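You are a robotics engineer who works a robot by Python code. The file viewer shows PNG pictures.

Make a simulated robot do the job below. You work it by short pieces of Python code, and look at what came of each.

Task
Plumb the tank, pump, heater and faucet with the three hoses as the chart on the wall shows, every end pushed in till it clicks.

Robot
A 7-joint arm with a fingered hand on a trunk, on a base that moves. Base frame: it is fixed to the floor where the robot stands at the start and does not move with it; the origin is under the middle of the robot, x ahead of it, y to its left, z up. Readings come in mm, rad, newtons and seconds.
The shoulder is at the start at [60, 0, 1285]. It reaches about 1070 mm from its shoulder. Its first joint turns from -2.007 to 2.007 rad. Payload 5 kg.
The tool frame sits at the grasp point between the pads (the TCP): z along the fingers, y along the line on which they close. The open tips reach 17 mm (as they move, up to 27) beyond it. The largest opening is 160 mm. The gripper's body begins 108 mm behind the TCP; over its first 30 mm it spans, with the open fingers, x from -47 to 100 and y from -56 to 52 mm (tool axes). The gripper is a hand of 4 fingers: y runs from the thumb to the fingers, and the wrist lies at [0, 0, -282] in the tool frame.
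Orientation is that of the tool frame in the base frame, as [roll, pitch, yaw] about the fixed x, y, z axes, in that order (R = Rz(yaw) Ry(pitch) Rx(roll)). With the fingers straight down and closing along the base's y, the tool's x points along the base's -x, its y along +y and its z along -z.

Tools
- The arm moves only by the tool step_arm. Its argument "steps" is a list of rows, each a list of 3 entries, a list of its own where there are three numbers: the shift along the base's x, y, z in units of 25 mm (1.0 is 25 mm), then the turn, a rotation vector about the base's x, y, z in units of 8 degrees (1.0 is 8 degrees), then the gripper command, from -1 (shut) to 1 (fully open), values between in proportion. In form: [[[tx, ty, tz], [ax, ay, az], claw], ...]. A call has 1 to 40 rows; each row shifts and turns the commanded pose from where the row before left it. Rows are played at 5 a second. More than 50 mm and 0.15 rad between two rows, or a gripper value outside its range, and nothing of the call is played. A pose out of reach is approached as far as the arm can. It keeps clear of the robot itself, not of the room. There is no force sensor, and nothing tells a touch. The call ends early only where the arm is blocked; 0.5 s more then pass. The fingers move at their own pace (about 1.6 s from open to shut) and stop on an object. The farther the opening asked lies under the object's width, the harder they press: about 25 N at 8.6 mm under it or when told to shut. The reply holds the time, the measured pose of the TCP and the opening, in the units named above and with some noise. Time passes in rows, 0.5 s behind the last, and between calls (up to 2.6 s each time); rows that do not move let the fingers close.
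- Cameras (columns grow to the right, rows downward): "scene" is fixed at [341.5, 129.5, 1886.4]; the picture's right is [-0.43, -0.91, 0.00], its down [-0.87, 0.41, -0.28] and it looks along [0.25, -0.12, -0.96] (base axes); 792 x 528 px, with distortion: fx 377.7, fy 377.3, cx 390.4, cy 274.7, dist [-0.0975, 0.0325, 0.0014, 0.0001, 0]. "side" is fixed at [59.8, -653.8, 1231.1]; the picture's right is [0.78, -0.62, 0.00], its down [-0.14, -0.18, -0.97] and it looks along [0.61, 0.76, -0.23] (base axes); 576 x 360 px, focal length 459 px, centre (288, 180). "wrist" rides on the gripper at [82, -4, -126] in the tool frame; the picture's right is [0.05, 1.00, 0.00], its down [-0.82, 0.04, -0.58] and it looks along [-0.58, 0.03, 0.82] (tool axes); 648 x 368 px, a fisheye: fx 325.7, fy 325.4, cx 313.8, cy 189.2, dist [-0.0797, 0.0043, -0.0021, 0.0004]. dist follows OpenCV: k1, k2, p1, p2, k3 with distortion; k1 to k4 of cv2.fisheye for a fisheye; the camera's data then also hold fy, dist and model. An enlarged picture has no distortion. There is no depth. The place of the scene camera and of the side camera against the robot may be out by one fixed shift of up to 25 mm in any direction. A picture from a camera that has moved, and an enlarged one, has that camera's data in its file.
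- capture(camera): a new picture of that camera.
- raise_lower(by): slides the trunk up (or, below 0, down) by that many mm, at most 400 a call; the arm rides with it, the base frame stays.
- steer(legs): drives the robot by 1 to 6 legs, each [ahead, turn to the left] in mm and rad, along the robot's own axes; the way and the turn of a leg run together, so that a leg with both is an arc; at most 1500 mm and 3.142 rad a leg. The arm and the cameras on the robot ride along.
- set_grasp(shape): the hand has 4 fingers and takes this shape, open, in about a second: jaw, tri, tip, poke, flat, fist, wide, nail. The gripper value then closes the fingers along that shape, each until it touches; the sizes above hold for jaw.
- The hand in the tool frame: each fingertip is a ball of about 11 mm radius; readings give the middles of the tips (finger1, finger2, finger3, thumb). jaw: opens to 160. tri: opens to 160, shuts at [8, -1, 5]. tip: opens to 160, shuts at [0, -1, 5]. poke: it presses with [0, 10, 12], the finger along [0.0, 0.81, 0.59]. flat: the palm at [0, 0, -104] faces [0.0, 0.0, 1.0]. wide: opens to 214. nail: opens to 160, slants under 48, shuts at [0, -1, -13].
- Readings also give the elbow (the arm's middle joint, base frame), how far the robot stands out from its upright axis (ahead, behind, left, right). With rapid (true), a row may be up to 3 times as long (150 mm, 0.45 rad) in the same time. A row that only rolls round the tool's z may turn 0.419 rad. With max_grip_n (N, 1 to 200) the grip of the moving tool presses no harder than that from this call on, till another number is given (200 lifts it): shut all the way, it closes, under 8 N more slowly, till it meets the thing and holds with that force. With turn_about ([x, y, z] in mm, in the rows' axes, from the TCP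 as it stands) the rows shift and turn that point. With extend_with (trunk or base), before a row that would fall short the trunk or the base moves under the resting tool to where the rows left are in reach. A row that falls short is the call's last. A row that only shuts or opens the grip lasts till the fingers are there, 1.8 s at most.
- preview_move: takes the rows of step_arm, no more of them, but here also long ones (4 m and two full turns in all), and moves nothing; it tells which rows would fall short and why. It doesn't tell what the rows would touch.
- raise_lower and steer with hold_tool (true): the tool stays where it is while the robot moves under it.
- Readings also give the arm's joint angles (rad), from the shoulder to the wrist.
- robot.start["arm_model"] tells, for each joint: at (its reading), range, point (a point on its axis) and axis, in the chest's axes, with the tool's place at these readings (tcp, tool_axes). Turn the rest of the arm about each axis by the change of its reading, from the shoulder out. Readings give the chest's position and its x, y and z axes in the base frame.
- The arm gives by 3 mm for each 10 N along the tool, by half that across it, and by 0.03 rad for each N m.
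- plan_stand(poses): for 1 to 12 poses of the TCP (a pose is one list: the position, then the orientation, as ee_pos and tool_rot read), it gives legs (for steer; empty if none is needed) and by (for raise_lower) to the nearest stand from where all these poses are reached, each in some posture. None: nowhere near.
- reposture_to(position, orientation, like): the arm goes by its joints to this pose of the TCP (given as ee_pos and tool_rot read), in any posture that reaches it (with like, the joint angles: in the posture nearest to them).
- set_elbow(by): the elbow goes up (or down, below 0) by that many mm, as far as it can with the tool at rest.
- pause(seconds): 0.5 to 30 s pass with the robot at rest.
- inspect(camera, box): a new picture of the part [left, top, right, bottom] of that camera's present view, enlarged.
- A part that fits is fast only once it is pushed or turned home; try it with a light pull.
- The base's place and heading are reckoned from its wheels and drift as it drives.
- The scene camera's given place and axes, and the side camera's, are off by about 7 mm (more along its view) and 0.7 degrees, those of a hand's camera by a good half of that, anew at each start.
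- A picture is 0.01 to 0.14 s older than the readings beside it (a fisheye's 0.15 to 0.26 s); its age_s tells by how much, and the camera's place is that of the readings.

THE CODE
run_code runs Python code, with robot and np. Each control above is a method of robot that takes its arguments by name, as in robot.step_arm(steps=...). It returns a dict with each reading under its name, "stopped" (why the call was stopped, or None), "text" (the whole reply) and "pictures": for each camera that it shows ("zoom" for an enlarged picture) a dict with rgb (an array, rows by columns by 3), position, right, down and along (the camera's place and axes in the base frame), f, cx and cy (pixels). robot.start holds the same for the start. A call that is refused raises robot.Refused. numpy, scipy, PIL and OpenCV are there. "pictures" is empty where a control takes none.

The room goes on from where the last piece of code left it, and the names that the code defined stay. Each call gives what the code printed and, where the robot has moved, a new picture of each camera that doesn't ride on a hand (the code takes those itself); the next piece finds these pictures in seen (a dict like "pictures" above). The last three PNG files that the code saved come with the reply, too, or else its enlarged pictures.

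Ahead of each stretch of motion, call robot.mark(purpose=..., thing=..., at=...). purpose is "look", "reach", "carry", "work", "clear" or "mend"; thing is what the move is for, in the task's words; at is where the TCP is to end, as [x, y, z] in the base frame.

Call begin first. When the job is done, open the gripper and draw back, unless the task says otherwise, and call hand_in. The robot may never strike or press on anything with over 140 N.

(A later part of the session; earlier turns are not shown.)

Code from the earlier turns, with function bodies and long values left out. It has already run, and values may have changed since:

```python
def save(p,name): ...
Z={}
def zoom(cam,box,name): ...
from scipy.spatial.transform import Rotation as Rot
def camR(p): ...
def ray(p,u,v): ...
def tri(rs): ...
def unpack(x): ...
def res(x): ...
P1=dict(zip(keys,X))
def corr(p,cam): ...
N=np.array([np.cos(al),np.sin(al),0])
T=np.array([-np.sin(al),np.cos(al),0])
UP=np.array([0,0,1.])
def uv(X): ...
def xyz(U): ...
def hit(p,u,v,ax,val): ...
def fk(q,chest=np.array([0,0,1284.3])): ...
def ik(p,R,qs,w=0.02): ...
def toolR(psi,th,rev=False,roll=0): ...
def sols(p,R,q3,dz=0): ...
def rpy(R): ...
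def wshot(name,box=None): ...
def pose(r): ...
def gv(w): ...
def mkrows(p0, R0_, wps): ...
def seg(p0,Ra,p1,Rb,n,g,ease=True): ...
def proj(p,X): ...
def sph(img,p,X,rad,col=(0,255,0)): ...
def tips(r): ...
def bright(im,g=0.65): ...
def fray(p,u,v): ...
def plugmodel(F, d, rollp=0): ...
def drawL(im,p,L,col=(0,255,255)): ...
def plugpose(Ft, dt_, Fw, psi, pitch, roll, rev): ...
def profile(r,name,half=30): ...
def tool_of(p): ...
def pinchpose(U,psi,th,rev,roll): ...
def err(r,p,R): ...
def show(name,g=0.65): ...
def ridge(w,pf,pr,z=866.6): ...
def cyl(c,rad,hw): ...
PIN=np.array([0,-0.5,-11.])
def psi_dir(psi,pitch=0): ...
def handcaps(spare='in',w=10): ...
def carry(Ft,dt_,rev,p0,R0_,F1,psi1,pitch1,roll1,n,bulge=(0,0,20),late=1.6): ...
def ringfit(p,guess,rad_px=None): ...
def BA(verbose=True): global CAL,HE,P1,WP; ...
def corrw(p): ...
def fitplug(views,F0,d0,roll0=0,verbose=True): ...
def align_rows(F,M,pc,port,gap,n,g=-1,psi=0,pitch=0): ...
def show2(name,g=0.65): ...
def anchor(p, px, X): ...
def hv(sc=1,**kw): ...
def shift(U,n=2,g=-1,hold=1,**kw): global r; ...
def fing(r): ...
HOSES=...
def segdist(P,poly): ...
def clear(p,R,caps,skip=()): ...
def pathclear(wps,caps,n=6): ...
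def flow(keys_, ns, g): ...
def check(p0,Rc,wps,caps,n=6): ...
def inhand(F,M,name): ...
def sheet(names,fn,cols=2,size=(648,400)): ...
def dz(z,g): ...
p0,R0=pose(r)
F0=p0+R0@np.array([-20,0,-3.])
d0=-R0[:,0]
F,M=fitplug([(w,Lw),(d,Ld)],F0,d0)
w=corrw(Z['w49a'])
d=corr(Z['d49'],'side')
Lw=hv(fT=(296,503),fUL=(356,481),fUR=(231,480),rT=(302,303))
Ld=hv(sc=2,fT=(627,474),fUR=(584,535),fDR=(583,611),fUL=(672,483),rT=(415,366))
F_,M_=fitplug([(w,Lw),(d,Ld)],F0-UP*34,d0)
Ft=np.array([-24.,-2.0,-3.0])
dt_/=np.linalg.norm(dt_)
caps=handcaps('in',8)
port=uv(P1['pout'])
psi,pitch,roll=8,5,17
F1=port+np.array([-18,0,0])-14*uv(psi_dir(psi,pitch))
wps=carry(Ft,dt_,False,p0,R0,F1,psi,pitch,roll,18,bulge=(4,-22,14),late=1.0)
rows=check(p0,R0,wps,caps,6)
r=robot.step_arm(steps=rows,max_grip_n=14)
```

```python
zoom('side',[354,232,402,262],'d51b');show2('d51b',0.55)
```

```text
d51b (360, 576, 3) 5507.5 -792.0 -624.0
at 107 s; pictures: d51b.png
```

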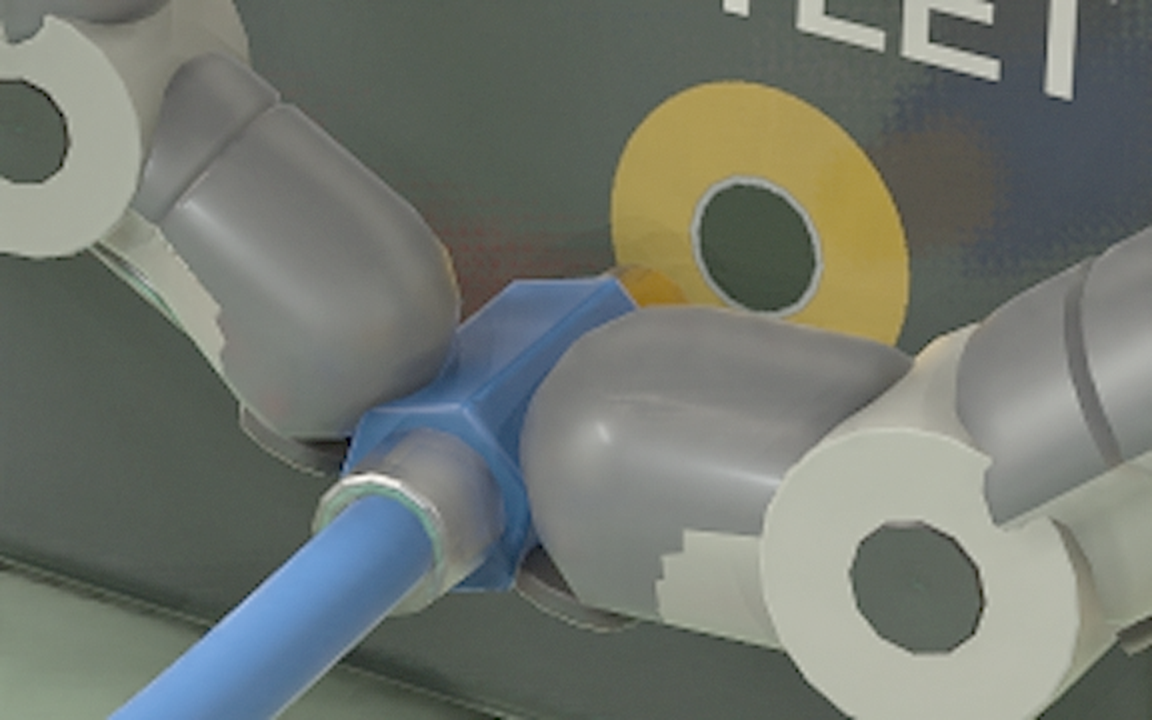

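```python
PT=P1['pout']
w=anchor(corrw(Z['w51a']),(253,493),PT);d=anchor(corr(Z['d51b'],'side'),(757/2,245/2),PT)
p0,R0=pose(r)
Lw=hv(fT=(280,347),fUL=(351,324),fUR=(210,319),rT=(294,104))
Ld=hv(sc=2,fT=(615,277),fUL=(513,281),rT=(462,405),rUL=(360,410),rDR=(511,590))
F,M=fitplug([(w,Lw),(d,Ld)],p0+R0@Ft,R0@dt_,17);Z['tmp']=dict(Z['w51a']);pc,Rc,Ft1,dt1=inhand(F,M,'w51a')
print(uv(F+14*M[:,0])-uv(PT))
F_,M_=fitplug([(w,Lw)],p0+R0@Ft,R0@dt_,17)
```

```text
anchor shift [ 1.09 -1.47  0.5 ]
anchor shift [ 0.07 -0.21 -0.12]
F [ 701.41 -221.45  906.23] tip [ 715.23 -219.3   906.76] psi 8.9 pitch 2.2 roll 14.1 res [-0.1  0.1 -0.2 -0.4 -0.5  0.1 -0.4  0.6 -0.2 -0.4 -0.4 -0.1 -0.1 -0.2 -0.4 -0.  -0.2  0.6]
in tool [-24.41  -2.39  -3.55] [-1.    0.   -0.03] lean -1.5 skew 0.1 s 24.2 offset 8.3
[-17.9   -0.96  -0.32]
F [ 703.44 -220.    904.49] tip [ 717.26 -218.22  905.85] psi 7.3 pitch 5.6 roll 16.5 res [ 0.  -0.1  0.   0.  -0.   0.  -0.   0. ]
at 107 s; pictures: none, as the robot has not moved
```

```python
robot.mark(purpose='work',thing='blue hose plug into pump outlet',at=(p0+N*32).tolist())
tip=F+14*M[:,0];dv=uv(PT-2*N+0.3*T-tip);print(dv)
shift(dv,n=3)
wshot('w52a',[244,150,384,290]);show('w52a')
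zoom('side',[354,228,402,258],'d52b');show2('d52b',0.55)
```

```text
[15.9   1.26  0.32]
t 108.2 moved [16.84  0.87  0.  ] at [ 693.34 -220.15  904.1 ] tilt [0.3 0. ] width 5.9 None
w52a [ 653.3 -173.4 1021.7] 1417.8 322.9 177.8
d52b (360, 576, 3) 5507.5 -792.0 -576.0
at 108 s; pictures: scene, side, w52a.png, d52b.png
```

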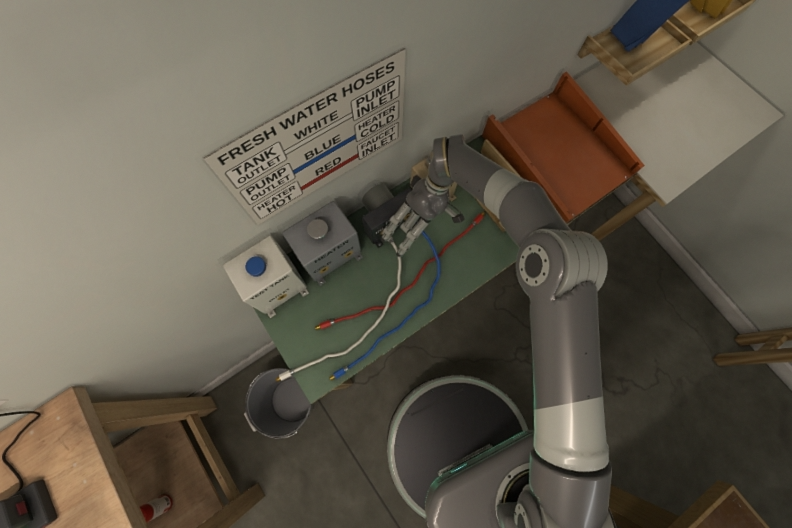

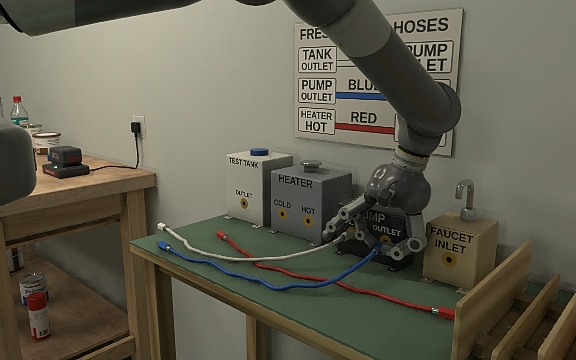

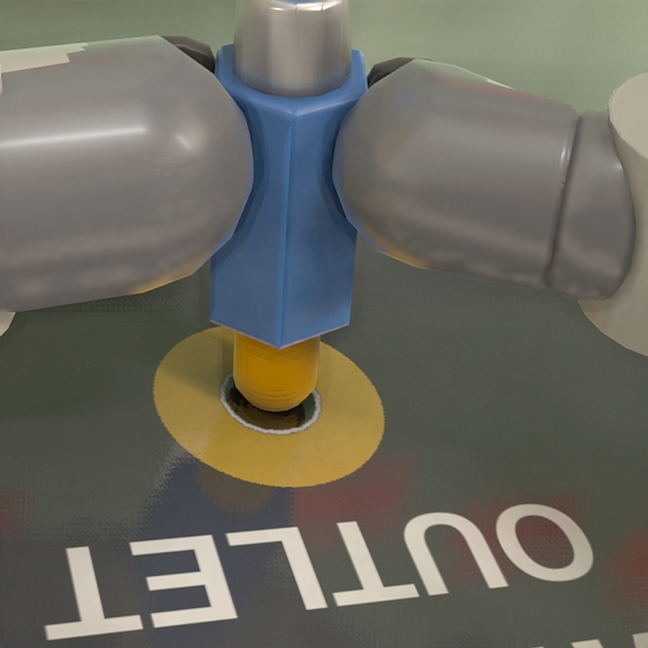

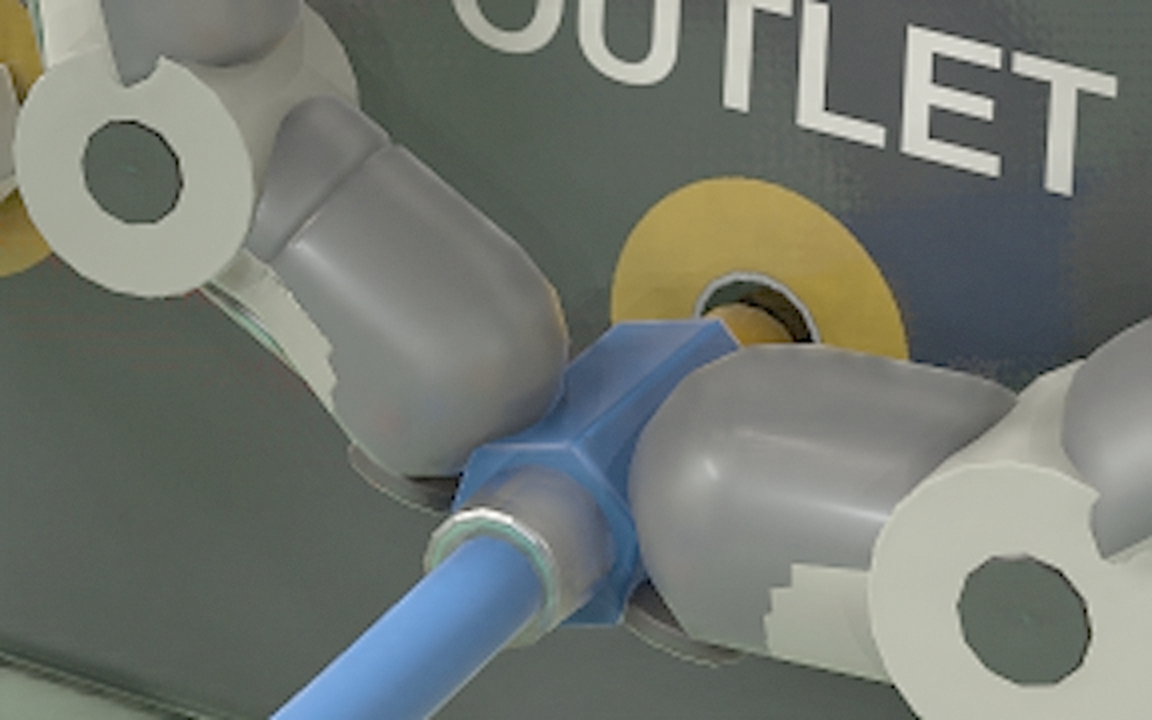

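```python
w=anchor(corrw(Z['w52a']),(270.5,398),PT);d=anchor(corr(Z['d52b'],'side'),(757/2,341/2),PT)
p0,R0=pose(r)
Ld=hv(sc=2,fT=(719,319),fUL=(616,323),rT=(571,442),rUL=(470,448),rDR=(619,625))
F,M=fitplug([(w,Lw),(d,Ld)],p0+R0@Ft1,R0@dt1,15);e=uv(F+14*M[:,0]-PT);print(e)
print([np.round(uv(t),1) for t in tips(r)]);pathclear([(p0,R0,-1)],caps)
if abs(e[1])<1.2 and abs(e[2])<1.2:
    shift([9-e[0]-1,0.3-e[1],-e[2]],n=3,max_grip_n=20)
    print([np.round(uv(t),1) for t in tips(r)])
    wshot('w53a',[244,150,384,290]);show('w53a');wshot('w53')
    zoom('side',[354,228,402,258],'d53b');show2('d53b',0.55)
```

```text
anchor shift [ 0.63 -0.99  0.14]
anchor shift [ 0.07 -0.21 -0.12]
F [ 717.96 -220.61  906.01] tip [ 731.77 -218.37  906.53] psi 9.2 pitch 2.1 roll 13.9 res [-0.3  0.1 -0.5 -0.4 -0.7  0.3 -0.9  1.  -0.6 -0.5 -0.6 -0.1 -0.3 -0.1 -0.7  0.  -0.3  0.6]
[-1.37 -0.04 -0.56]
[array([ 648.7, -134.3,  926.5]), array([ 692.5, -211.3,  918. ]), array([ 708.1, -124.7,  928.2]), array([ 697. , -241.8,  912.6])]
spare-30/pump 7.7 @0; spare-30/white 10.3 @0; thumb/faucet 13.8 @0; spare+30/white 14.5 @0; thumb/pump 18.6 @0; palm/spout 25.7 @0
t 109.2 moved [3.71 0.42 0.7 ] at [ 697.05 -219.73  904.8 ] tilt [-0.8 -0.1] width 6.0 None
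[array([ 652.3, -134.1,  927.6]), array([ 696.3, -210.9,  918.7]), array([ 711.7, -124.3,  929.2]), array([ 700.3, -239.6,  914.1])]
w53a [ 660.1 -172.5 1020.8] 1417.8 322.9 177.8
w53 [ 660.1 -172.5 1020.8] 325.7 313.8 189.2
d53b (360, 576, 3) 5507.5 -792.0 -576.0
at 109 s; pictures: scene, side, w53a.png, w53.png, d53b.png
```

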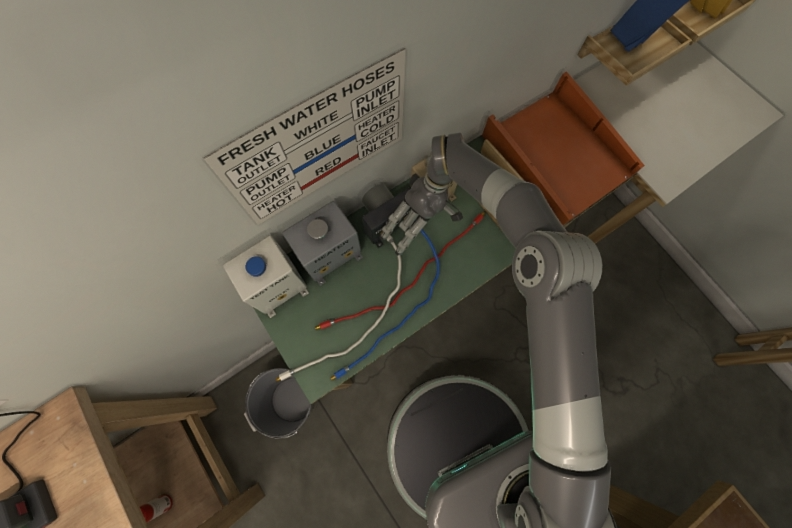

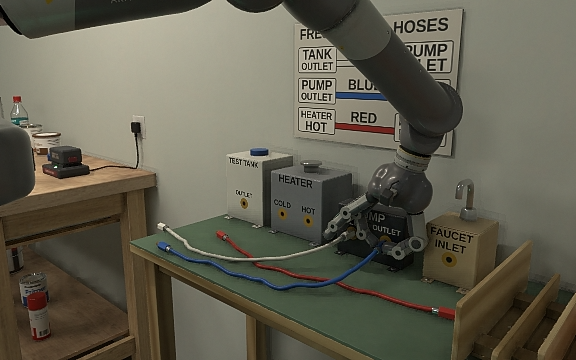

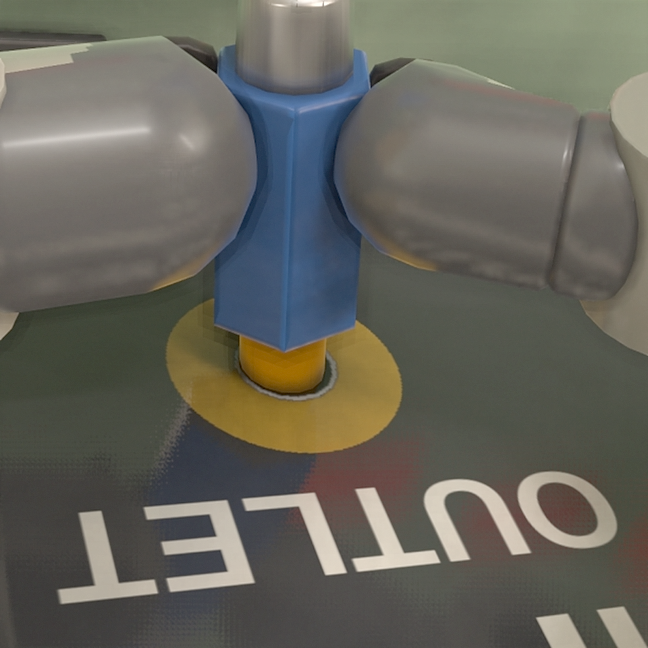

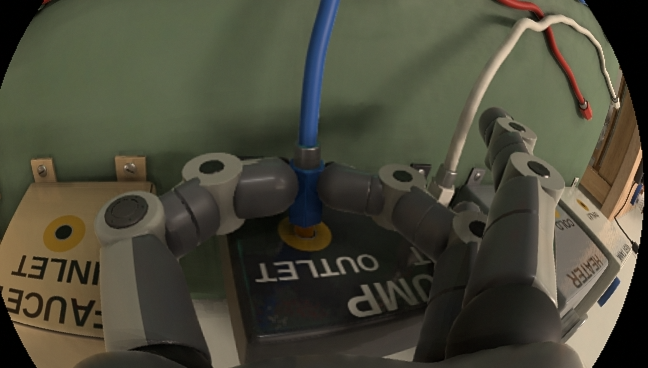

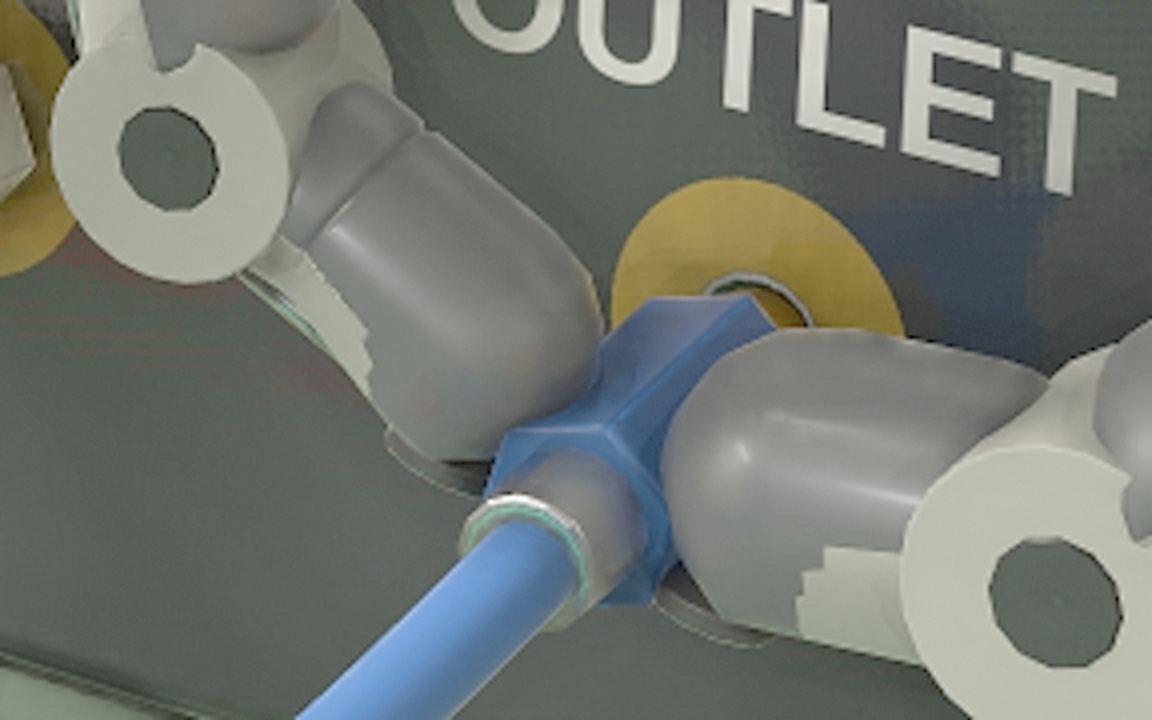

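```python
w=anchor(corrw(Z['w53a']),(287.5,364.5),PT);d=anchor(corr(Z['d53b'],'side'),(757/2,341/2),PT)
p0,R0=pose(r)
Lw=hv(fT=(285,351),fUL=(356,327),fUR=(215,324),rT=(296,104))
Ld=hv(sc=2,fT=(751,294),fUL=(650,298),rT=(604,423),rUL=(505,429),rDR=(649,604))
F,M=fitplug([(w,Lw),(d,Ld)],p0+R0@Ft1,R0@dt1,15);e=uv(F+14*M[:,0]-PT);print(e);inhand(F,M,'w53a')
pa,Ra=tool_of(Z['w52a']);pb,Rb=tool_of(Z['w53a']);print(uv(pb-pa),uv(Rot.from_matrix(Rb@Ra.T).as_rotvec())*1000)
pathclear([(p0,R0,-1)],caps);print(r['joint angles'],r['chest axes'])
zoom('scene',[380,180,480,260],'s53');show('s53')
```

```text
anchor shift [ 0.4  -1.57 -0.4 ]
anchor shift [ 0.07 -0.21 -0.12]
F [ 723.29 -220.86  906.71] tip [ 737.11 -218.72  907.49] psi 8.8 pitch 3.2 roll 14.9 res [-0.  -0.  -0.  -0.3 -0.4 -0.1 -0.1  0.6 -0.  -0.3 -0.2 -0.2  0.1 -0.1 -0.5 -0.1  0.1  0.6]
[ 3.97 -0.39  0.4 ]
in tool [-23.52  -1.92  -3.54] [-1.    0.01 -0.04] lean -2.5 skew 0.4 s 23.2 offset 8.6
[ 6.8   0.12 -0.81] [ 1.61 -0.05  1.34]
spare-30/pump 4.0 @0; thumb/faucet 10.0 @0; spare-30/white 11.3 @0; spare+30/white 14.7 @0; thumb/pump 14.9 @0; palm/spout 24.5 @0
[0.454, 1.257, 0.391, 1.002, -0.496, 1.276, -2.464] [[1.0, -0.0004, 0.0008], [0.0004, 1.0, 0.0001], [-0.0008, -0.0001, 1.0]]
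s53 (524, 792, 3) 2434.0 137.5 618.6
at 109 s; pictures: s53.png
```

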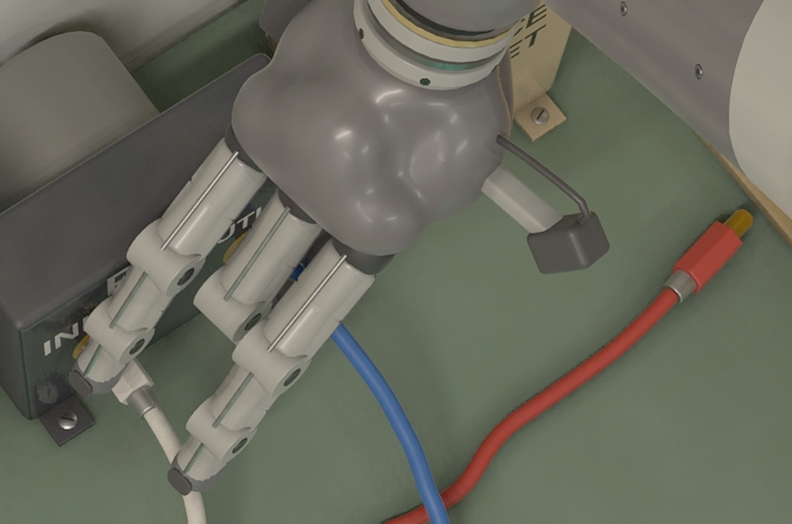

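```python
def nudge(U,rot=(0,0,0),n=3,g=-1,hold=1,about=None,**kw):
    # shift the pinch by U (bench axes) and turn about it by rot (deg, bench axes)
    global r
    p0,R0=pose(r);a=PIN if about is None else np.array(about)
    R1=Rot.from_rotvec(xyz(np.deg2rad(rot))).as_matrix()@R0
    c0=p0+R0@a;out=[]
    for i in range(1,n+1):
        s=i/n;R=Rot.from_rotvec(xyz(np.deg2rad(rot))*s).as_matrix()@R0
        out.append((c0+xyz(U)*s-R@a,R,g))
    rows=mkrows(p0,R0,out)+[[[0,0,0],[0,0,0],g]]*hold
    r=robot.step_arm(steps=rows,**kw);p1,R1=pose(r)
    print('t',r['time_s'],'pinch moved',uv(p1+R1@a-c0),'at',uv(p1+R1@PIN),'tilt',np.array(r['chest axes'])[2][:2]*1000,'width',r['gripper_width'],r['stopped'])
nudge([8,3,0],(0,0,2),n=3,max_grip_n=25)
wshot('w54a',[244,150,384,290]);show('w54a')
zoom('side',[354,228,402,258],'d54b');show2('d54b',0.55)
pb,Rb=tool_of(Z['w54a']);pa,Ra=tool_of(Z['w53a']);print(uv(pb+Rb@PIN-pa-Ra@PIN));pathclear([(pb,Rb,-1)],caps)
```

```text
t 110.3 pinch moved [ 5.62 -0.16 -0.7 ] at [ 703.17 -223.56  914.47] tilt [-1.6 -0.6] width 5.4 None
w54a [ 665.6 -175.7 1021.1] 1417.8 322.9 177.8
d54b (360, 576, 3) 5507.5 -792.0 -576.0
[ 3.76 -2.06  0.39]
spare-30/pump -0.5 @0; thumb/faucet 1.5 @0; spare-30/white 8.7 @0; thumb/pump 9.2 @0; spare+30/white 13.6 @0; f2/pump 19.5 @0
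at 110 s; pictures: scene, side, w54a.png, d54b.png
```

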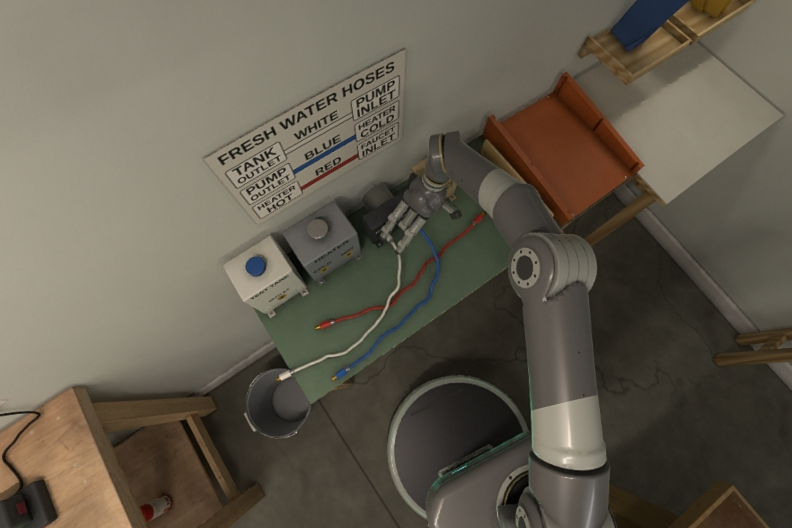

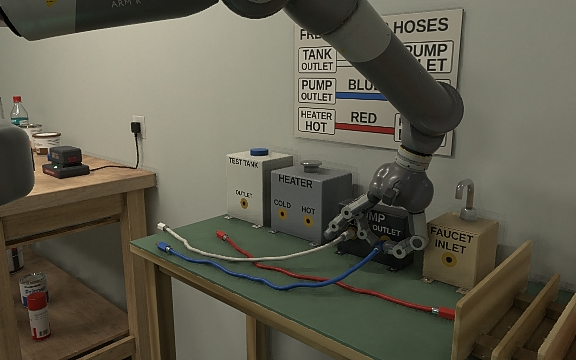

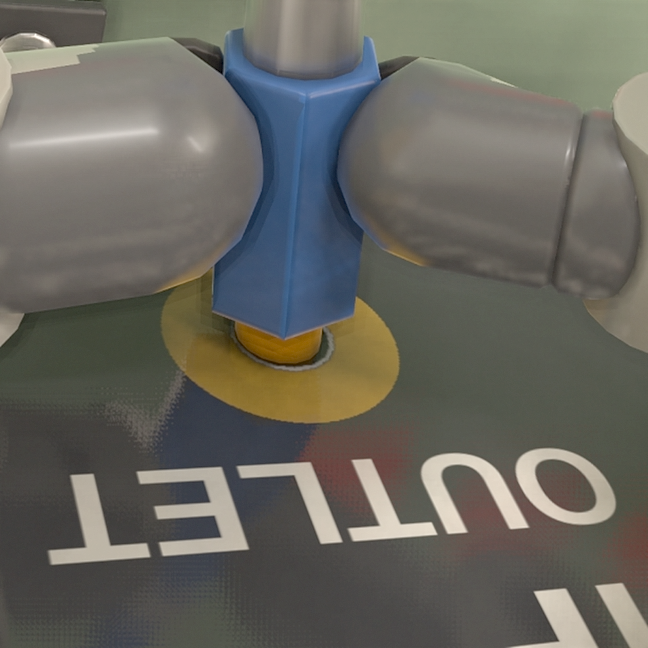

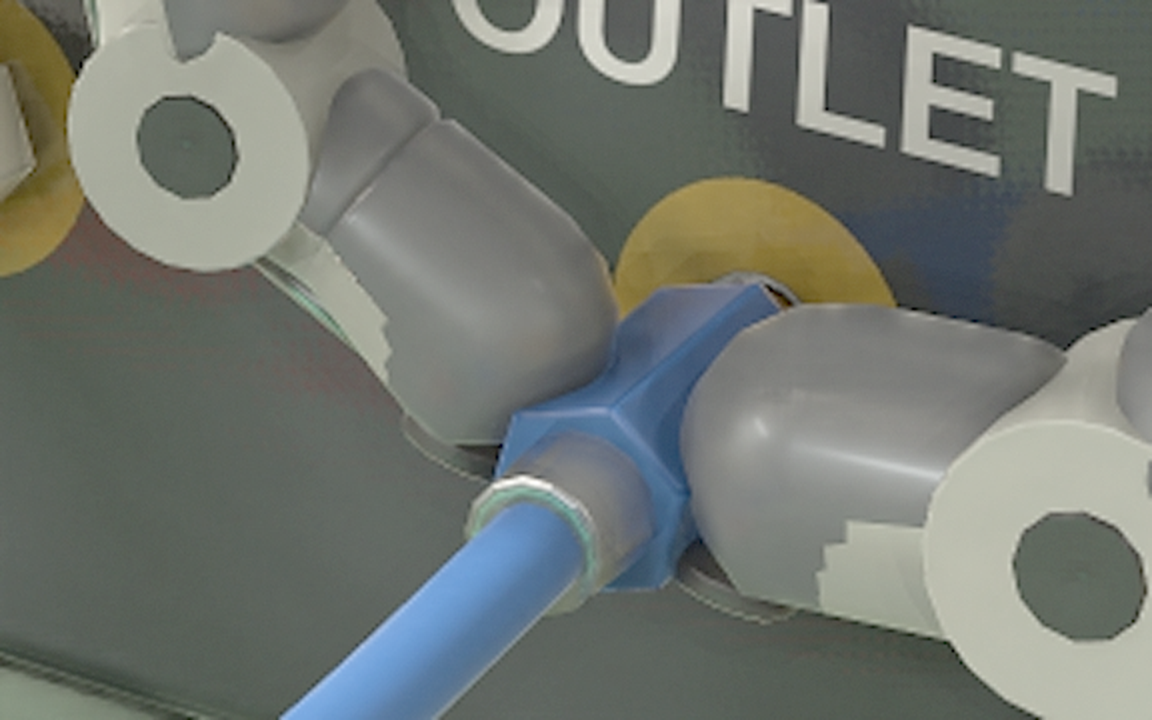

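```python
w=anchor(corrw(Z['w54a']),(283,336),PT);d=anchor(corr(Z['d54b'],'side'),(757/2,341/2),PT)
p0,R0=pose(r)
Lw=hv(fT=(286,340),fUL=(355,316),fUR=(213,311),rT=(306,90))
Ld=hv(sc=2,fT=(760,283),fUL=(661,287),rT=(610,409),rUL=(513,414),rDR=(662,589))
F,M=fitplug([(w,Lw),(d,Ld)],p0+R0@Ft1,R0@dt1,15);e=uv(F+14*M[:,0]-PT);print(e);inhand(F,M,'w54a');fing(r)
print([np.round(uv(t),1) for t in tips(r)])
zoom('scene',[385,190,445,250],'s54');show('s54')
zoom('side',[320,200,440,275],'d54');show2('d54',0.55)
wshot('w54');show2('w54')
```

```text
anchor shift [0.19 0.57 0.46]
anchor shift [ 0.07 -0.21 -0.12]
F [ 725.96 -220.3   906.86] tip [ 739.79 -218.26  907.59] psi 8.4 pitch 3.0 roll 13.4 res [-0.2 -0.1 -0.1 -0.3 -0.4 -0.  -0.1  0.6 -0.1 -0.5 -0.3 -0.1  0.1 -0.2 -0.5  0.1 -0.   0.6]
[6.65 0.08 0.51]
in tool [-22.93   0.04  -2.66] [-1.   -0.03 -0.05] lean -2.8 skew -1.5 s 22.5 offset 9.5
t 110.3 w 5.4 spare [94.5  4.8] [94.8  3.9] f2 [ 14.2 -11. ] th [-16.5 -14.8] dist 30.7
[array([ 655.9, -135.3,  926.9]), array([ 700.6, -209.7,  918.8]), array([ 715. , -124.2,  928.5]), array([ 706.3, -239.7,  913.4])]
s54 (524, 792, 3) 3258.8 182.3 737.2
d54 (360, 576, 3) 2203.0 -153.6 -96.0
w54 [ 665.6 -175.7 1021.1] 325.7 313.8 189.2
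at 110 s; pictures: s54.png, d54.png, w54.png
```

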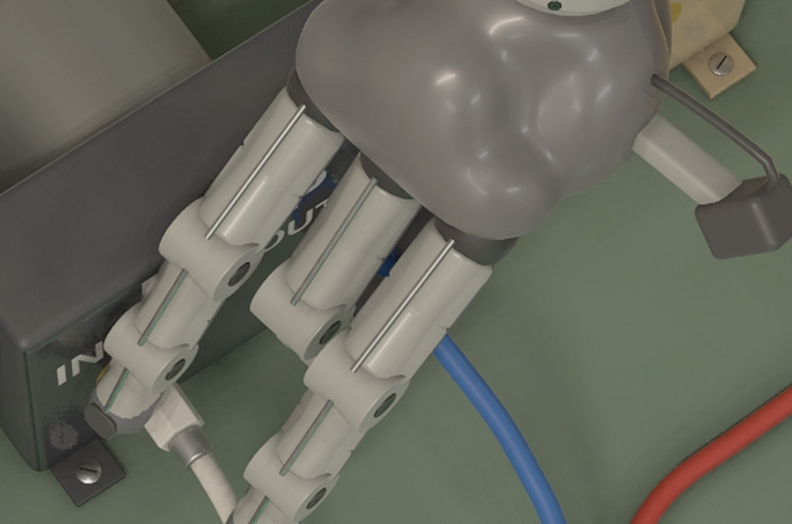

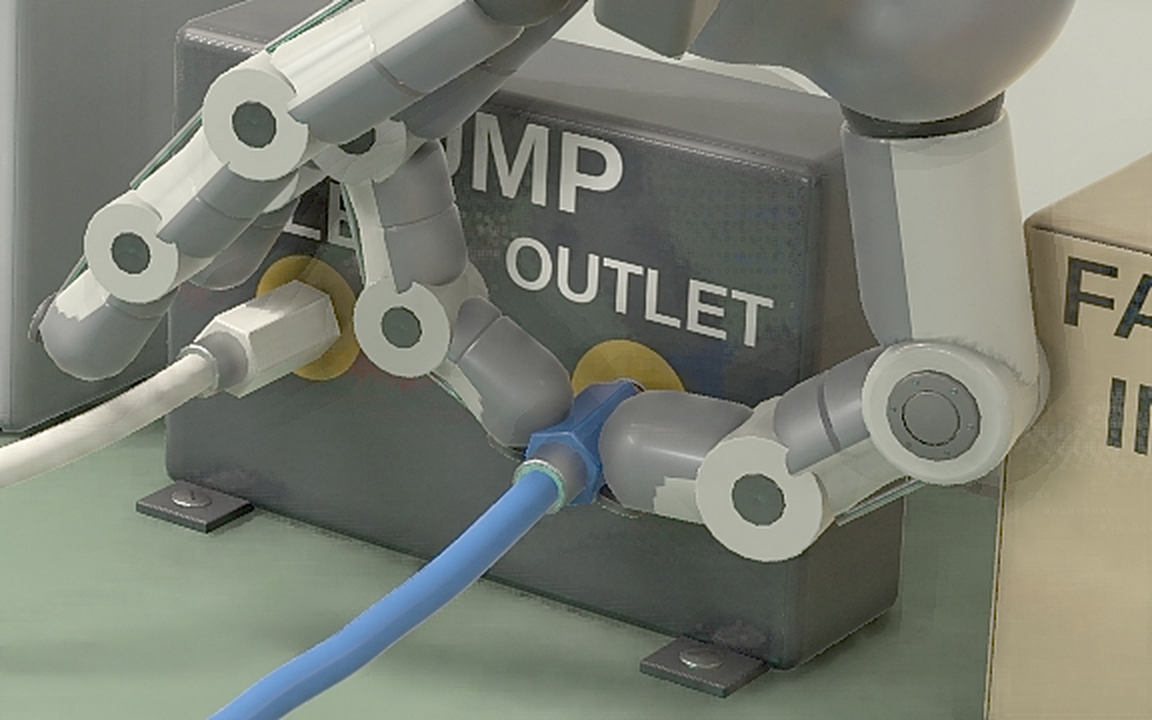

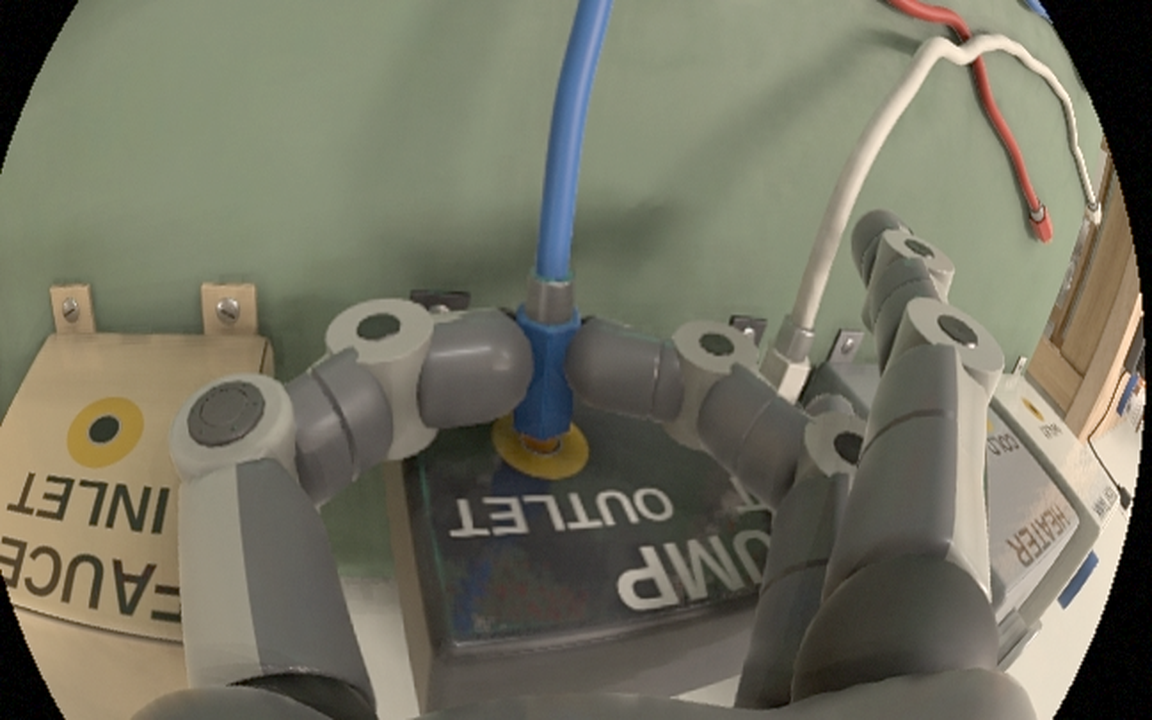

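```python
nudge([-6,0,0],(0,0,-2),n=2,hold=0,max_grip_n=8)
nudge([-5,0,0],(0,0,-1),n=3,hold=0,max_grip_n=1)
wshot('w55a',[244,130,384,270]);show('w55a')
zoom('side',[354,228,402,258],'d55b');show2('d55b',0.55);fing(r)
pb,Rb=tool_of(Z['w55a']);pa,Ra=tool_of(Z['w54a']);print(uv(pb+Rb@PIN-pa-Ra@PIN));pathclear([(pb,Rb,-1)],caps)
```

```text
t 111.1 pinch moved [-0.26  1.66  1.71] at [ 702.91 -221.9   916.18] tilt [-0.4 -0.4] width 5.5 None
t 112.4 pinch moved [-0.63  1.59 -0.2 ] at [ 702.28 -220.32  915.98] tilt [ 0.3 -0.1] width 6.9 None
w55a [ 659.2 -167.  1021.6] 1440.3 322.9 272.1
d55b (360, 576, 3) 5507.5 -792.0 -576.0
t 112.4 w 6.9 spare [114.2  -6.3] [113.4  -6. ] f2 [ 14.2 -11. ] th [-18.1 -13.5] dist 32.3
[-2.63  6.96  0.92]
spare-30/pump -0.1 @0; thumb/faucet 8.4 @0; thumb/pump 11.0 @0; spare-30/white 13.1 @0; spare+30/white 13.6 @0; f2/pump 21.7 @0
at 112 s; pictures: scene, side, w55a.png, d55b.png
```

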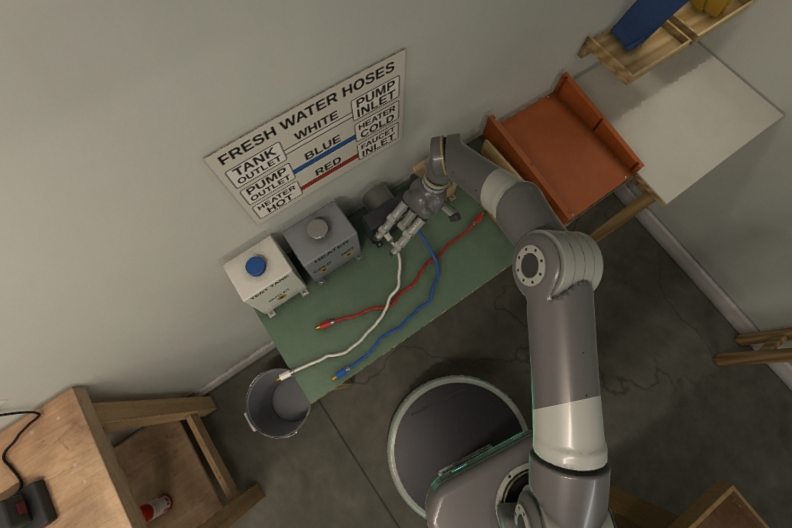

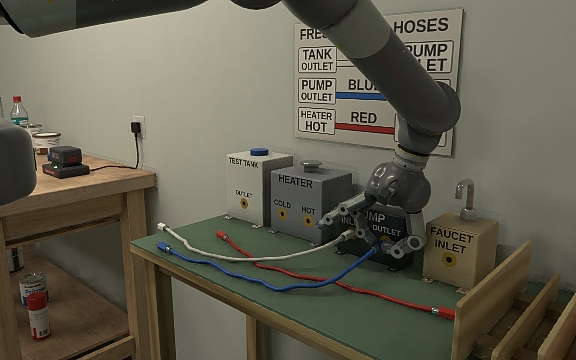

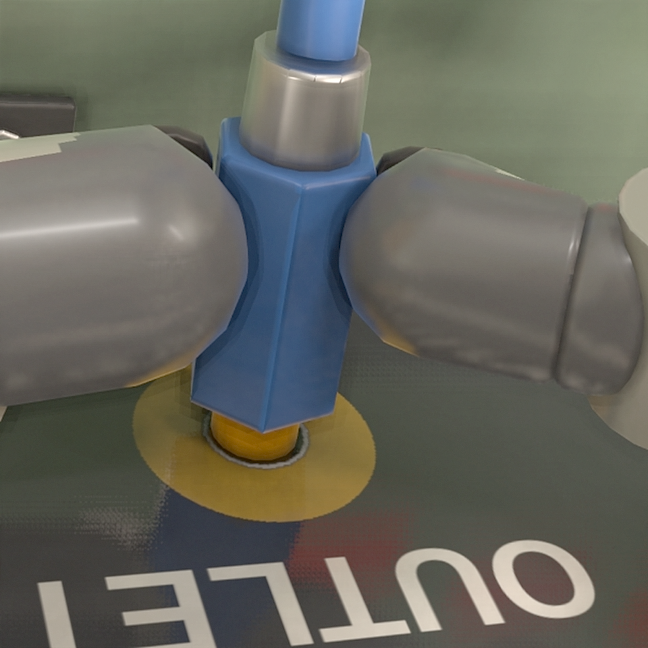

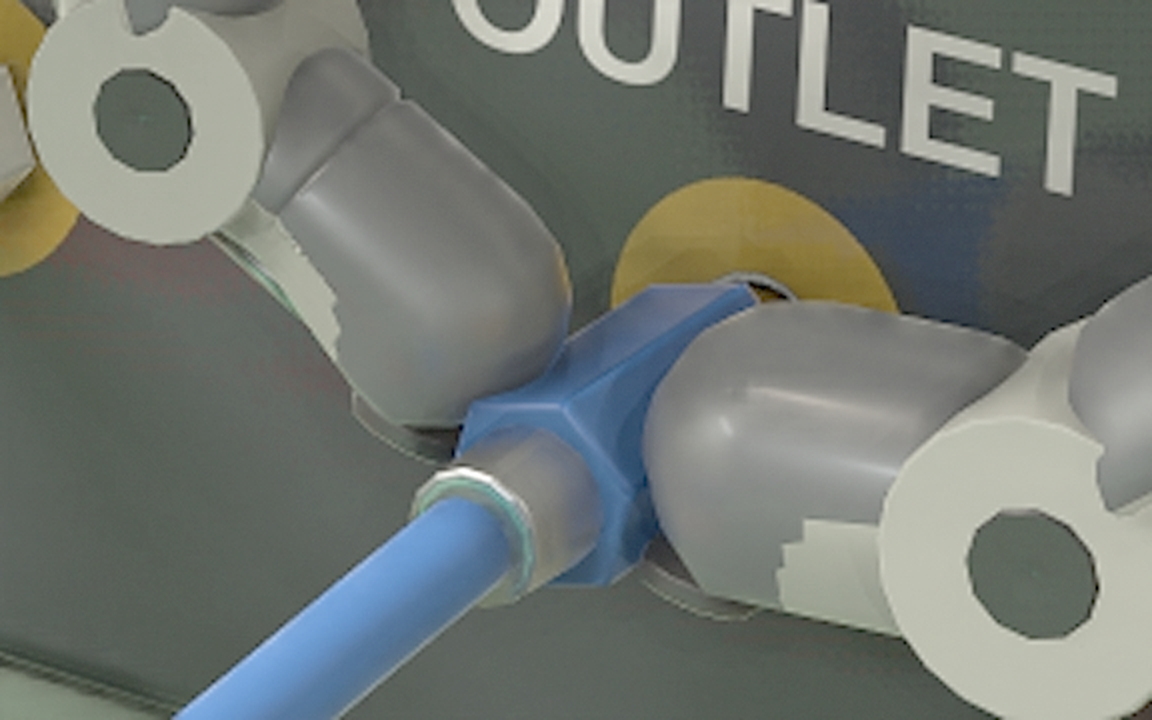

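```python
w=anchor(corrw(Z['w55a']),(257,434),PT);d=anchor(corr(Z['d55b'],'side'),(757/2,341/2),PT)
p0,R0=pose(r)
Lw=hv(fT=(264,432),fUL=(334,412),fUR=(191,399),rT=(303,181))
Ld=hv(sc=2,fT=(749,283),fUL=(652,286),rT=(561,405),rUL=(470,404),rDR=(608,586))
F,M=fitplug([(w,Lw),(d,Ld)],F,N,15);e=uv(F+14*M[:,0]-PT);print(e);inhand(F,M,'w55a')
def hand_angles(R):
    x=uv(-R[:,0]);y=uv(R[:,1]);print('hand heading %.1f lean %.1f roll %.1f  y-axis yaw %.1f'%(np.degrees(np.arctan2(x[1],x[0])),np.degrees(np.arcsin(x[2])),np.degrees(np.arcsin(y[2])),np.degrees(np.arctan2(-y[0],y[1]))))
hand_angles(R0);hand_angles(tool_of(Z['w55a'])[1]);print(uv(p0),uv(tool_of(Z['w55a'])[0]))
r2=robot.capture(camera='wrist');print([k for k in r2.keys()]);print(r2['text'][:600])
```

```text
anchor shift [ 1.66 -2.65  0.33]
anchor shift [ 0.07 -0.21 -0.12]
F [ 725.59 -219.3   906.51] tip [ 739.56 -218.7   907.23] psi 2.5 pitch 2.9 roll 14.3 res [-0.2 -0.  -0.1 -0.1 -0.4  0.1 -0.2  0.5 -0.3 -0.2 -0.3 -0.1  0.1 -0.3 -0.5  0.  -0.   0.5]
[ 6.42 -0.37  0.15]
in tool [-24.1  -5.5  -2.9] [-0.99 -0.09 -0.06] lean -3.7 skew -5.3 s 23.9 offset 10.0
hand heading 8.7 lean 1.0 roll 16.9  y-axis yaw 8.9
hand heading 8.6 lean 1.0 roll 17.1  y-axis yaw 8.9
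[ 701.9  -216.65  905.6 ] [ 700.88 -216.84  904.93]
['stopped', 'text', 'taken', 'pictures']
taken
at 112 s; pictures: none, as the robot has not moved
```

```python
nudge([-14.5,0.3,0],(0,-6,-2.5),n=5,hold=1,max_grip_n=1)
wshot('w56a',[244,150,384,290]);show('w56a')
zoom('side',[350,230,398,260],'d56b');show2('d56b',0.55);fing(r);hand_angles(pose(r)[1])
pb,Rb=tool_of(Z['w56a']);print(uv(pb+Rb@PIN));pathclear([(pb,Rb,-1)],caps)
```

```text
t 113.9 pinch moved [-17.48  -0.72  -0.41] at [ 684.79 -221.04  915.56] tilt [0.3 0. ] width 5.5 None
w56a [ 631.5 -170.  1013. ] 1417.8 322.9 177.8
d56b (360, 576, 3) 5507.5 -744.0 -600.0
t 113.9 w 5.5 spare [119.9 -11.3] [122.5 -11.3] f2 [ 13.  -10.8] th [-18.1 -13.5] dist 31.1
hand heading 6.1 lean 6.4 roll 16.0  y-axis yaw 7.9
[ 685.42 -223.51  914.41]
spare+30/white 11.1 @0; spare-30/white 11.5 @0; spare-30/pump 17.1 @0; thumb/faucet 28.0 @0; thumb/pump 28.2 @0; thumb/table 34.2 @0
at 114 s; pictures: scene, side, w56a.png, d56b.png
```

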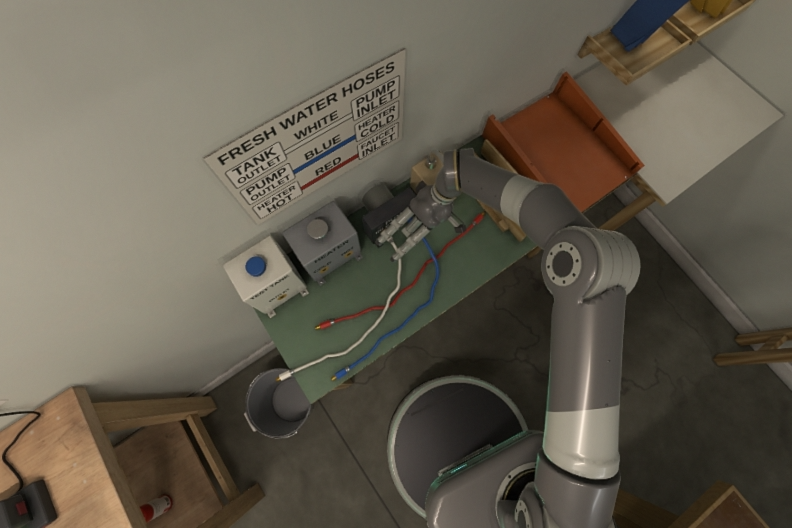

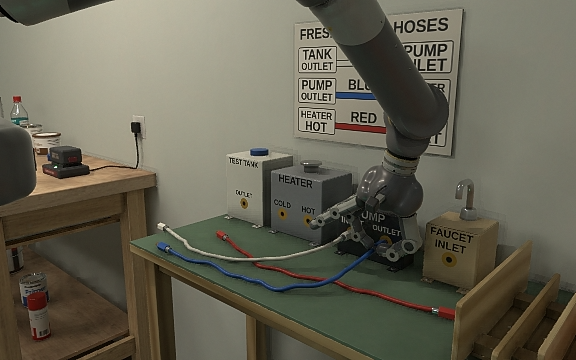

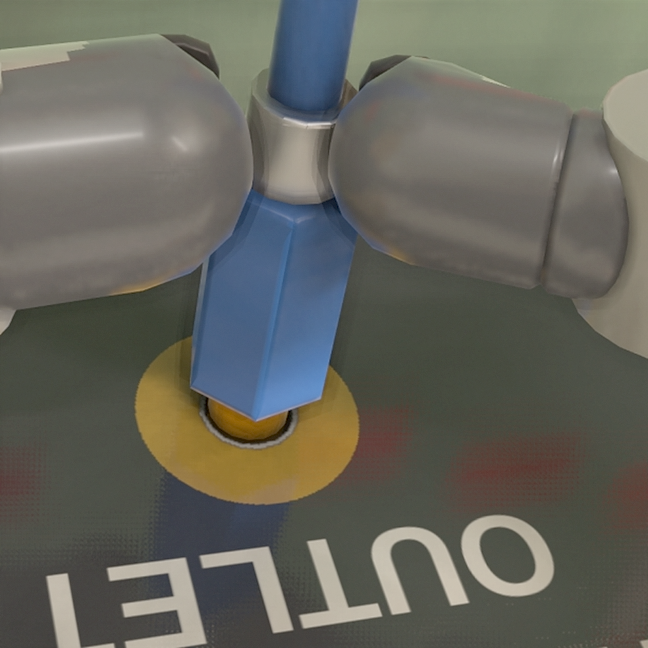

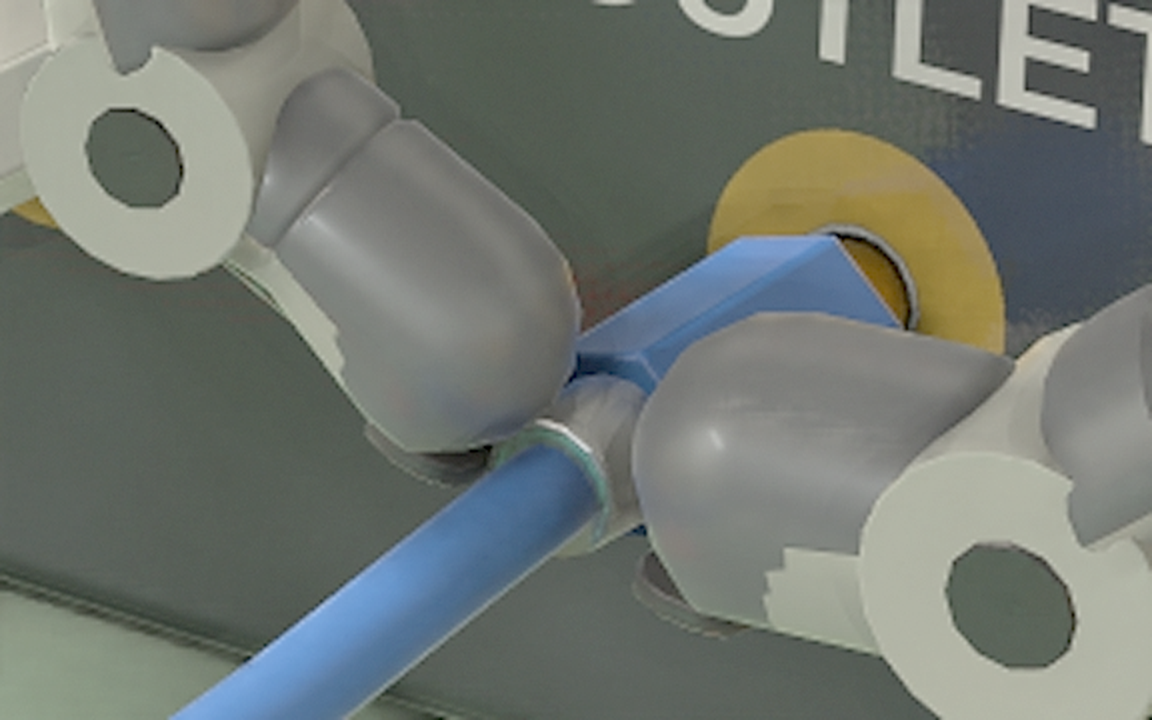

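```python
nudge([2.5,0.7,0],n=1,hold=2,max_grip_n=25);fing(r)
nudge([14,0,0],n=4,hold=1)
wshot('w57a',[244,150,384,290]);show('w57a')
zoom('side',[354,228,402,258],'d57b');show2('d57b',0.55);fing(r);hand_angles(pose(r)[1])
pb,Rb=tool_of(Z['w57a']);print(uv(pb+Rb@PIN));pathclear([(pb,Rb,-1)],caps)
```

```text
t 115.0 pinch moved [ 2.73 -0.62 -1.99] at [ 687.53 -221.66  913.57] tilt [ 0.  -0.2] width 2.4 None
t 115.0 w 2.4 spare [106.5   0.4] [108.   -2.2] f2 [ 11.6 -12.5] th [-16.7 -11.8] dist 28.3
t 116.4 pinch moved [5.84 0.09 0.2 ] at [ 693.37 -221.57  913.77] tilt [-1.1 -0.3] width 1.7 None
w57a [ 640.4 -166.9 1013.6] 1417.8 322.9 177.8
d57b (360, 576, 3) 5507.5 -792.0 -576.0
t 116.4 w 1.7 spare [100.    2.5] [95.3  3.5] f2 [ 11.5 -11.5] th [-16.7 -11.8] dist 28.2
hand heading 5.8 lean 6.0 roll 16.0  y-axis yaw 7.6
[ 694.18 -222.21  914.37]
spare-30/pump 7.6 @0; spare+30/white 9.3 @0; spare-30/white 11.8 @0; thumb/pump 19.7 @0; thumb/faucet 19.7 @0; f2/pump 28.5 @0
at 116 s; pictures: scene, side, w57a.png, d57b.png
```

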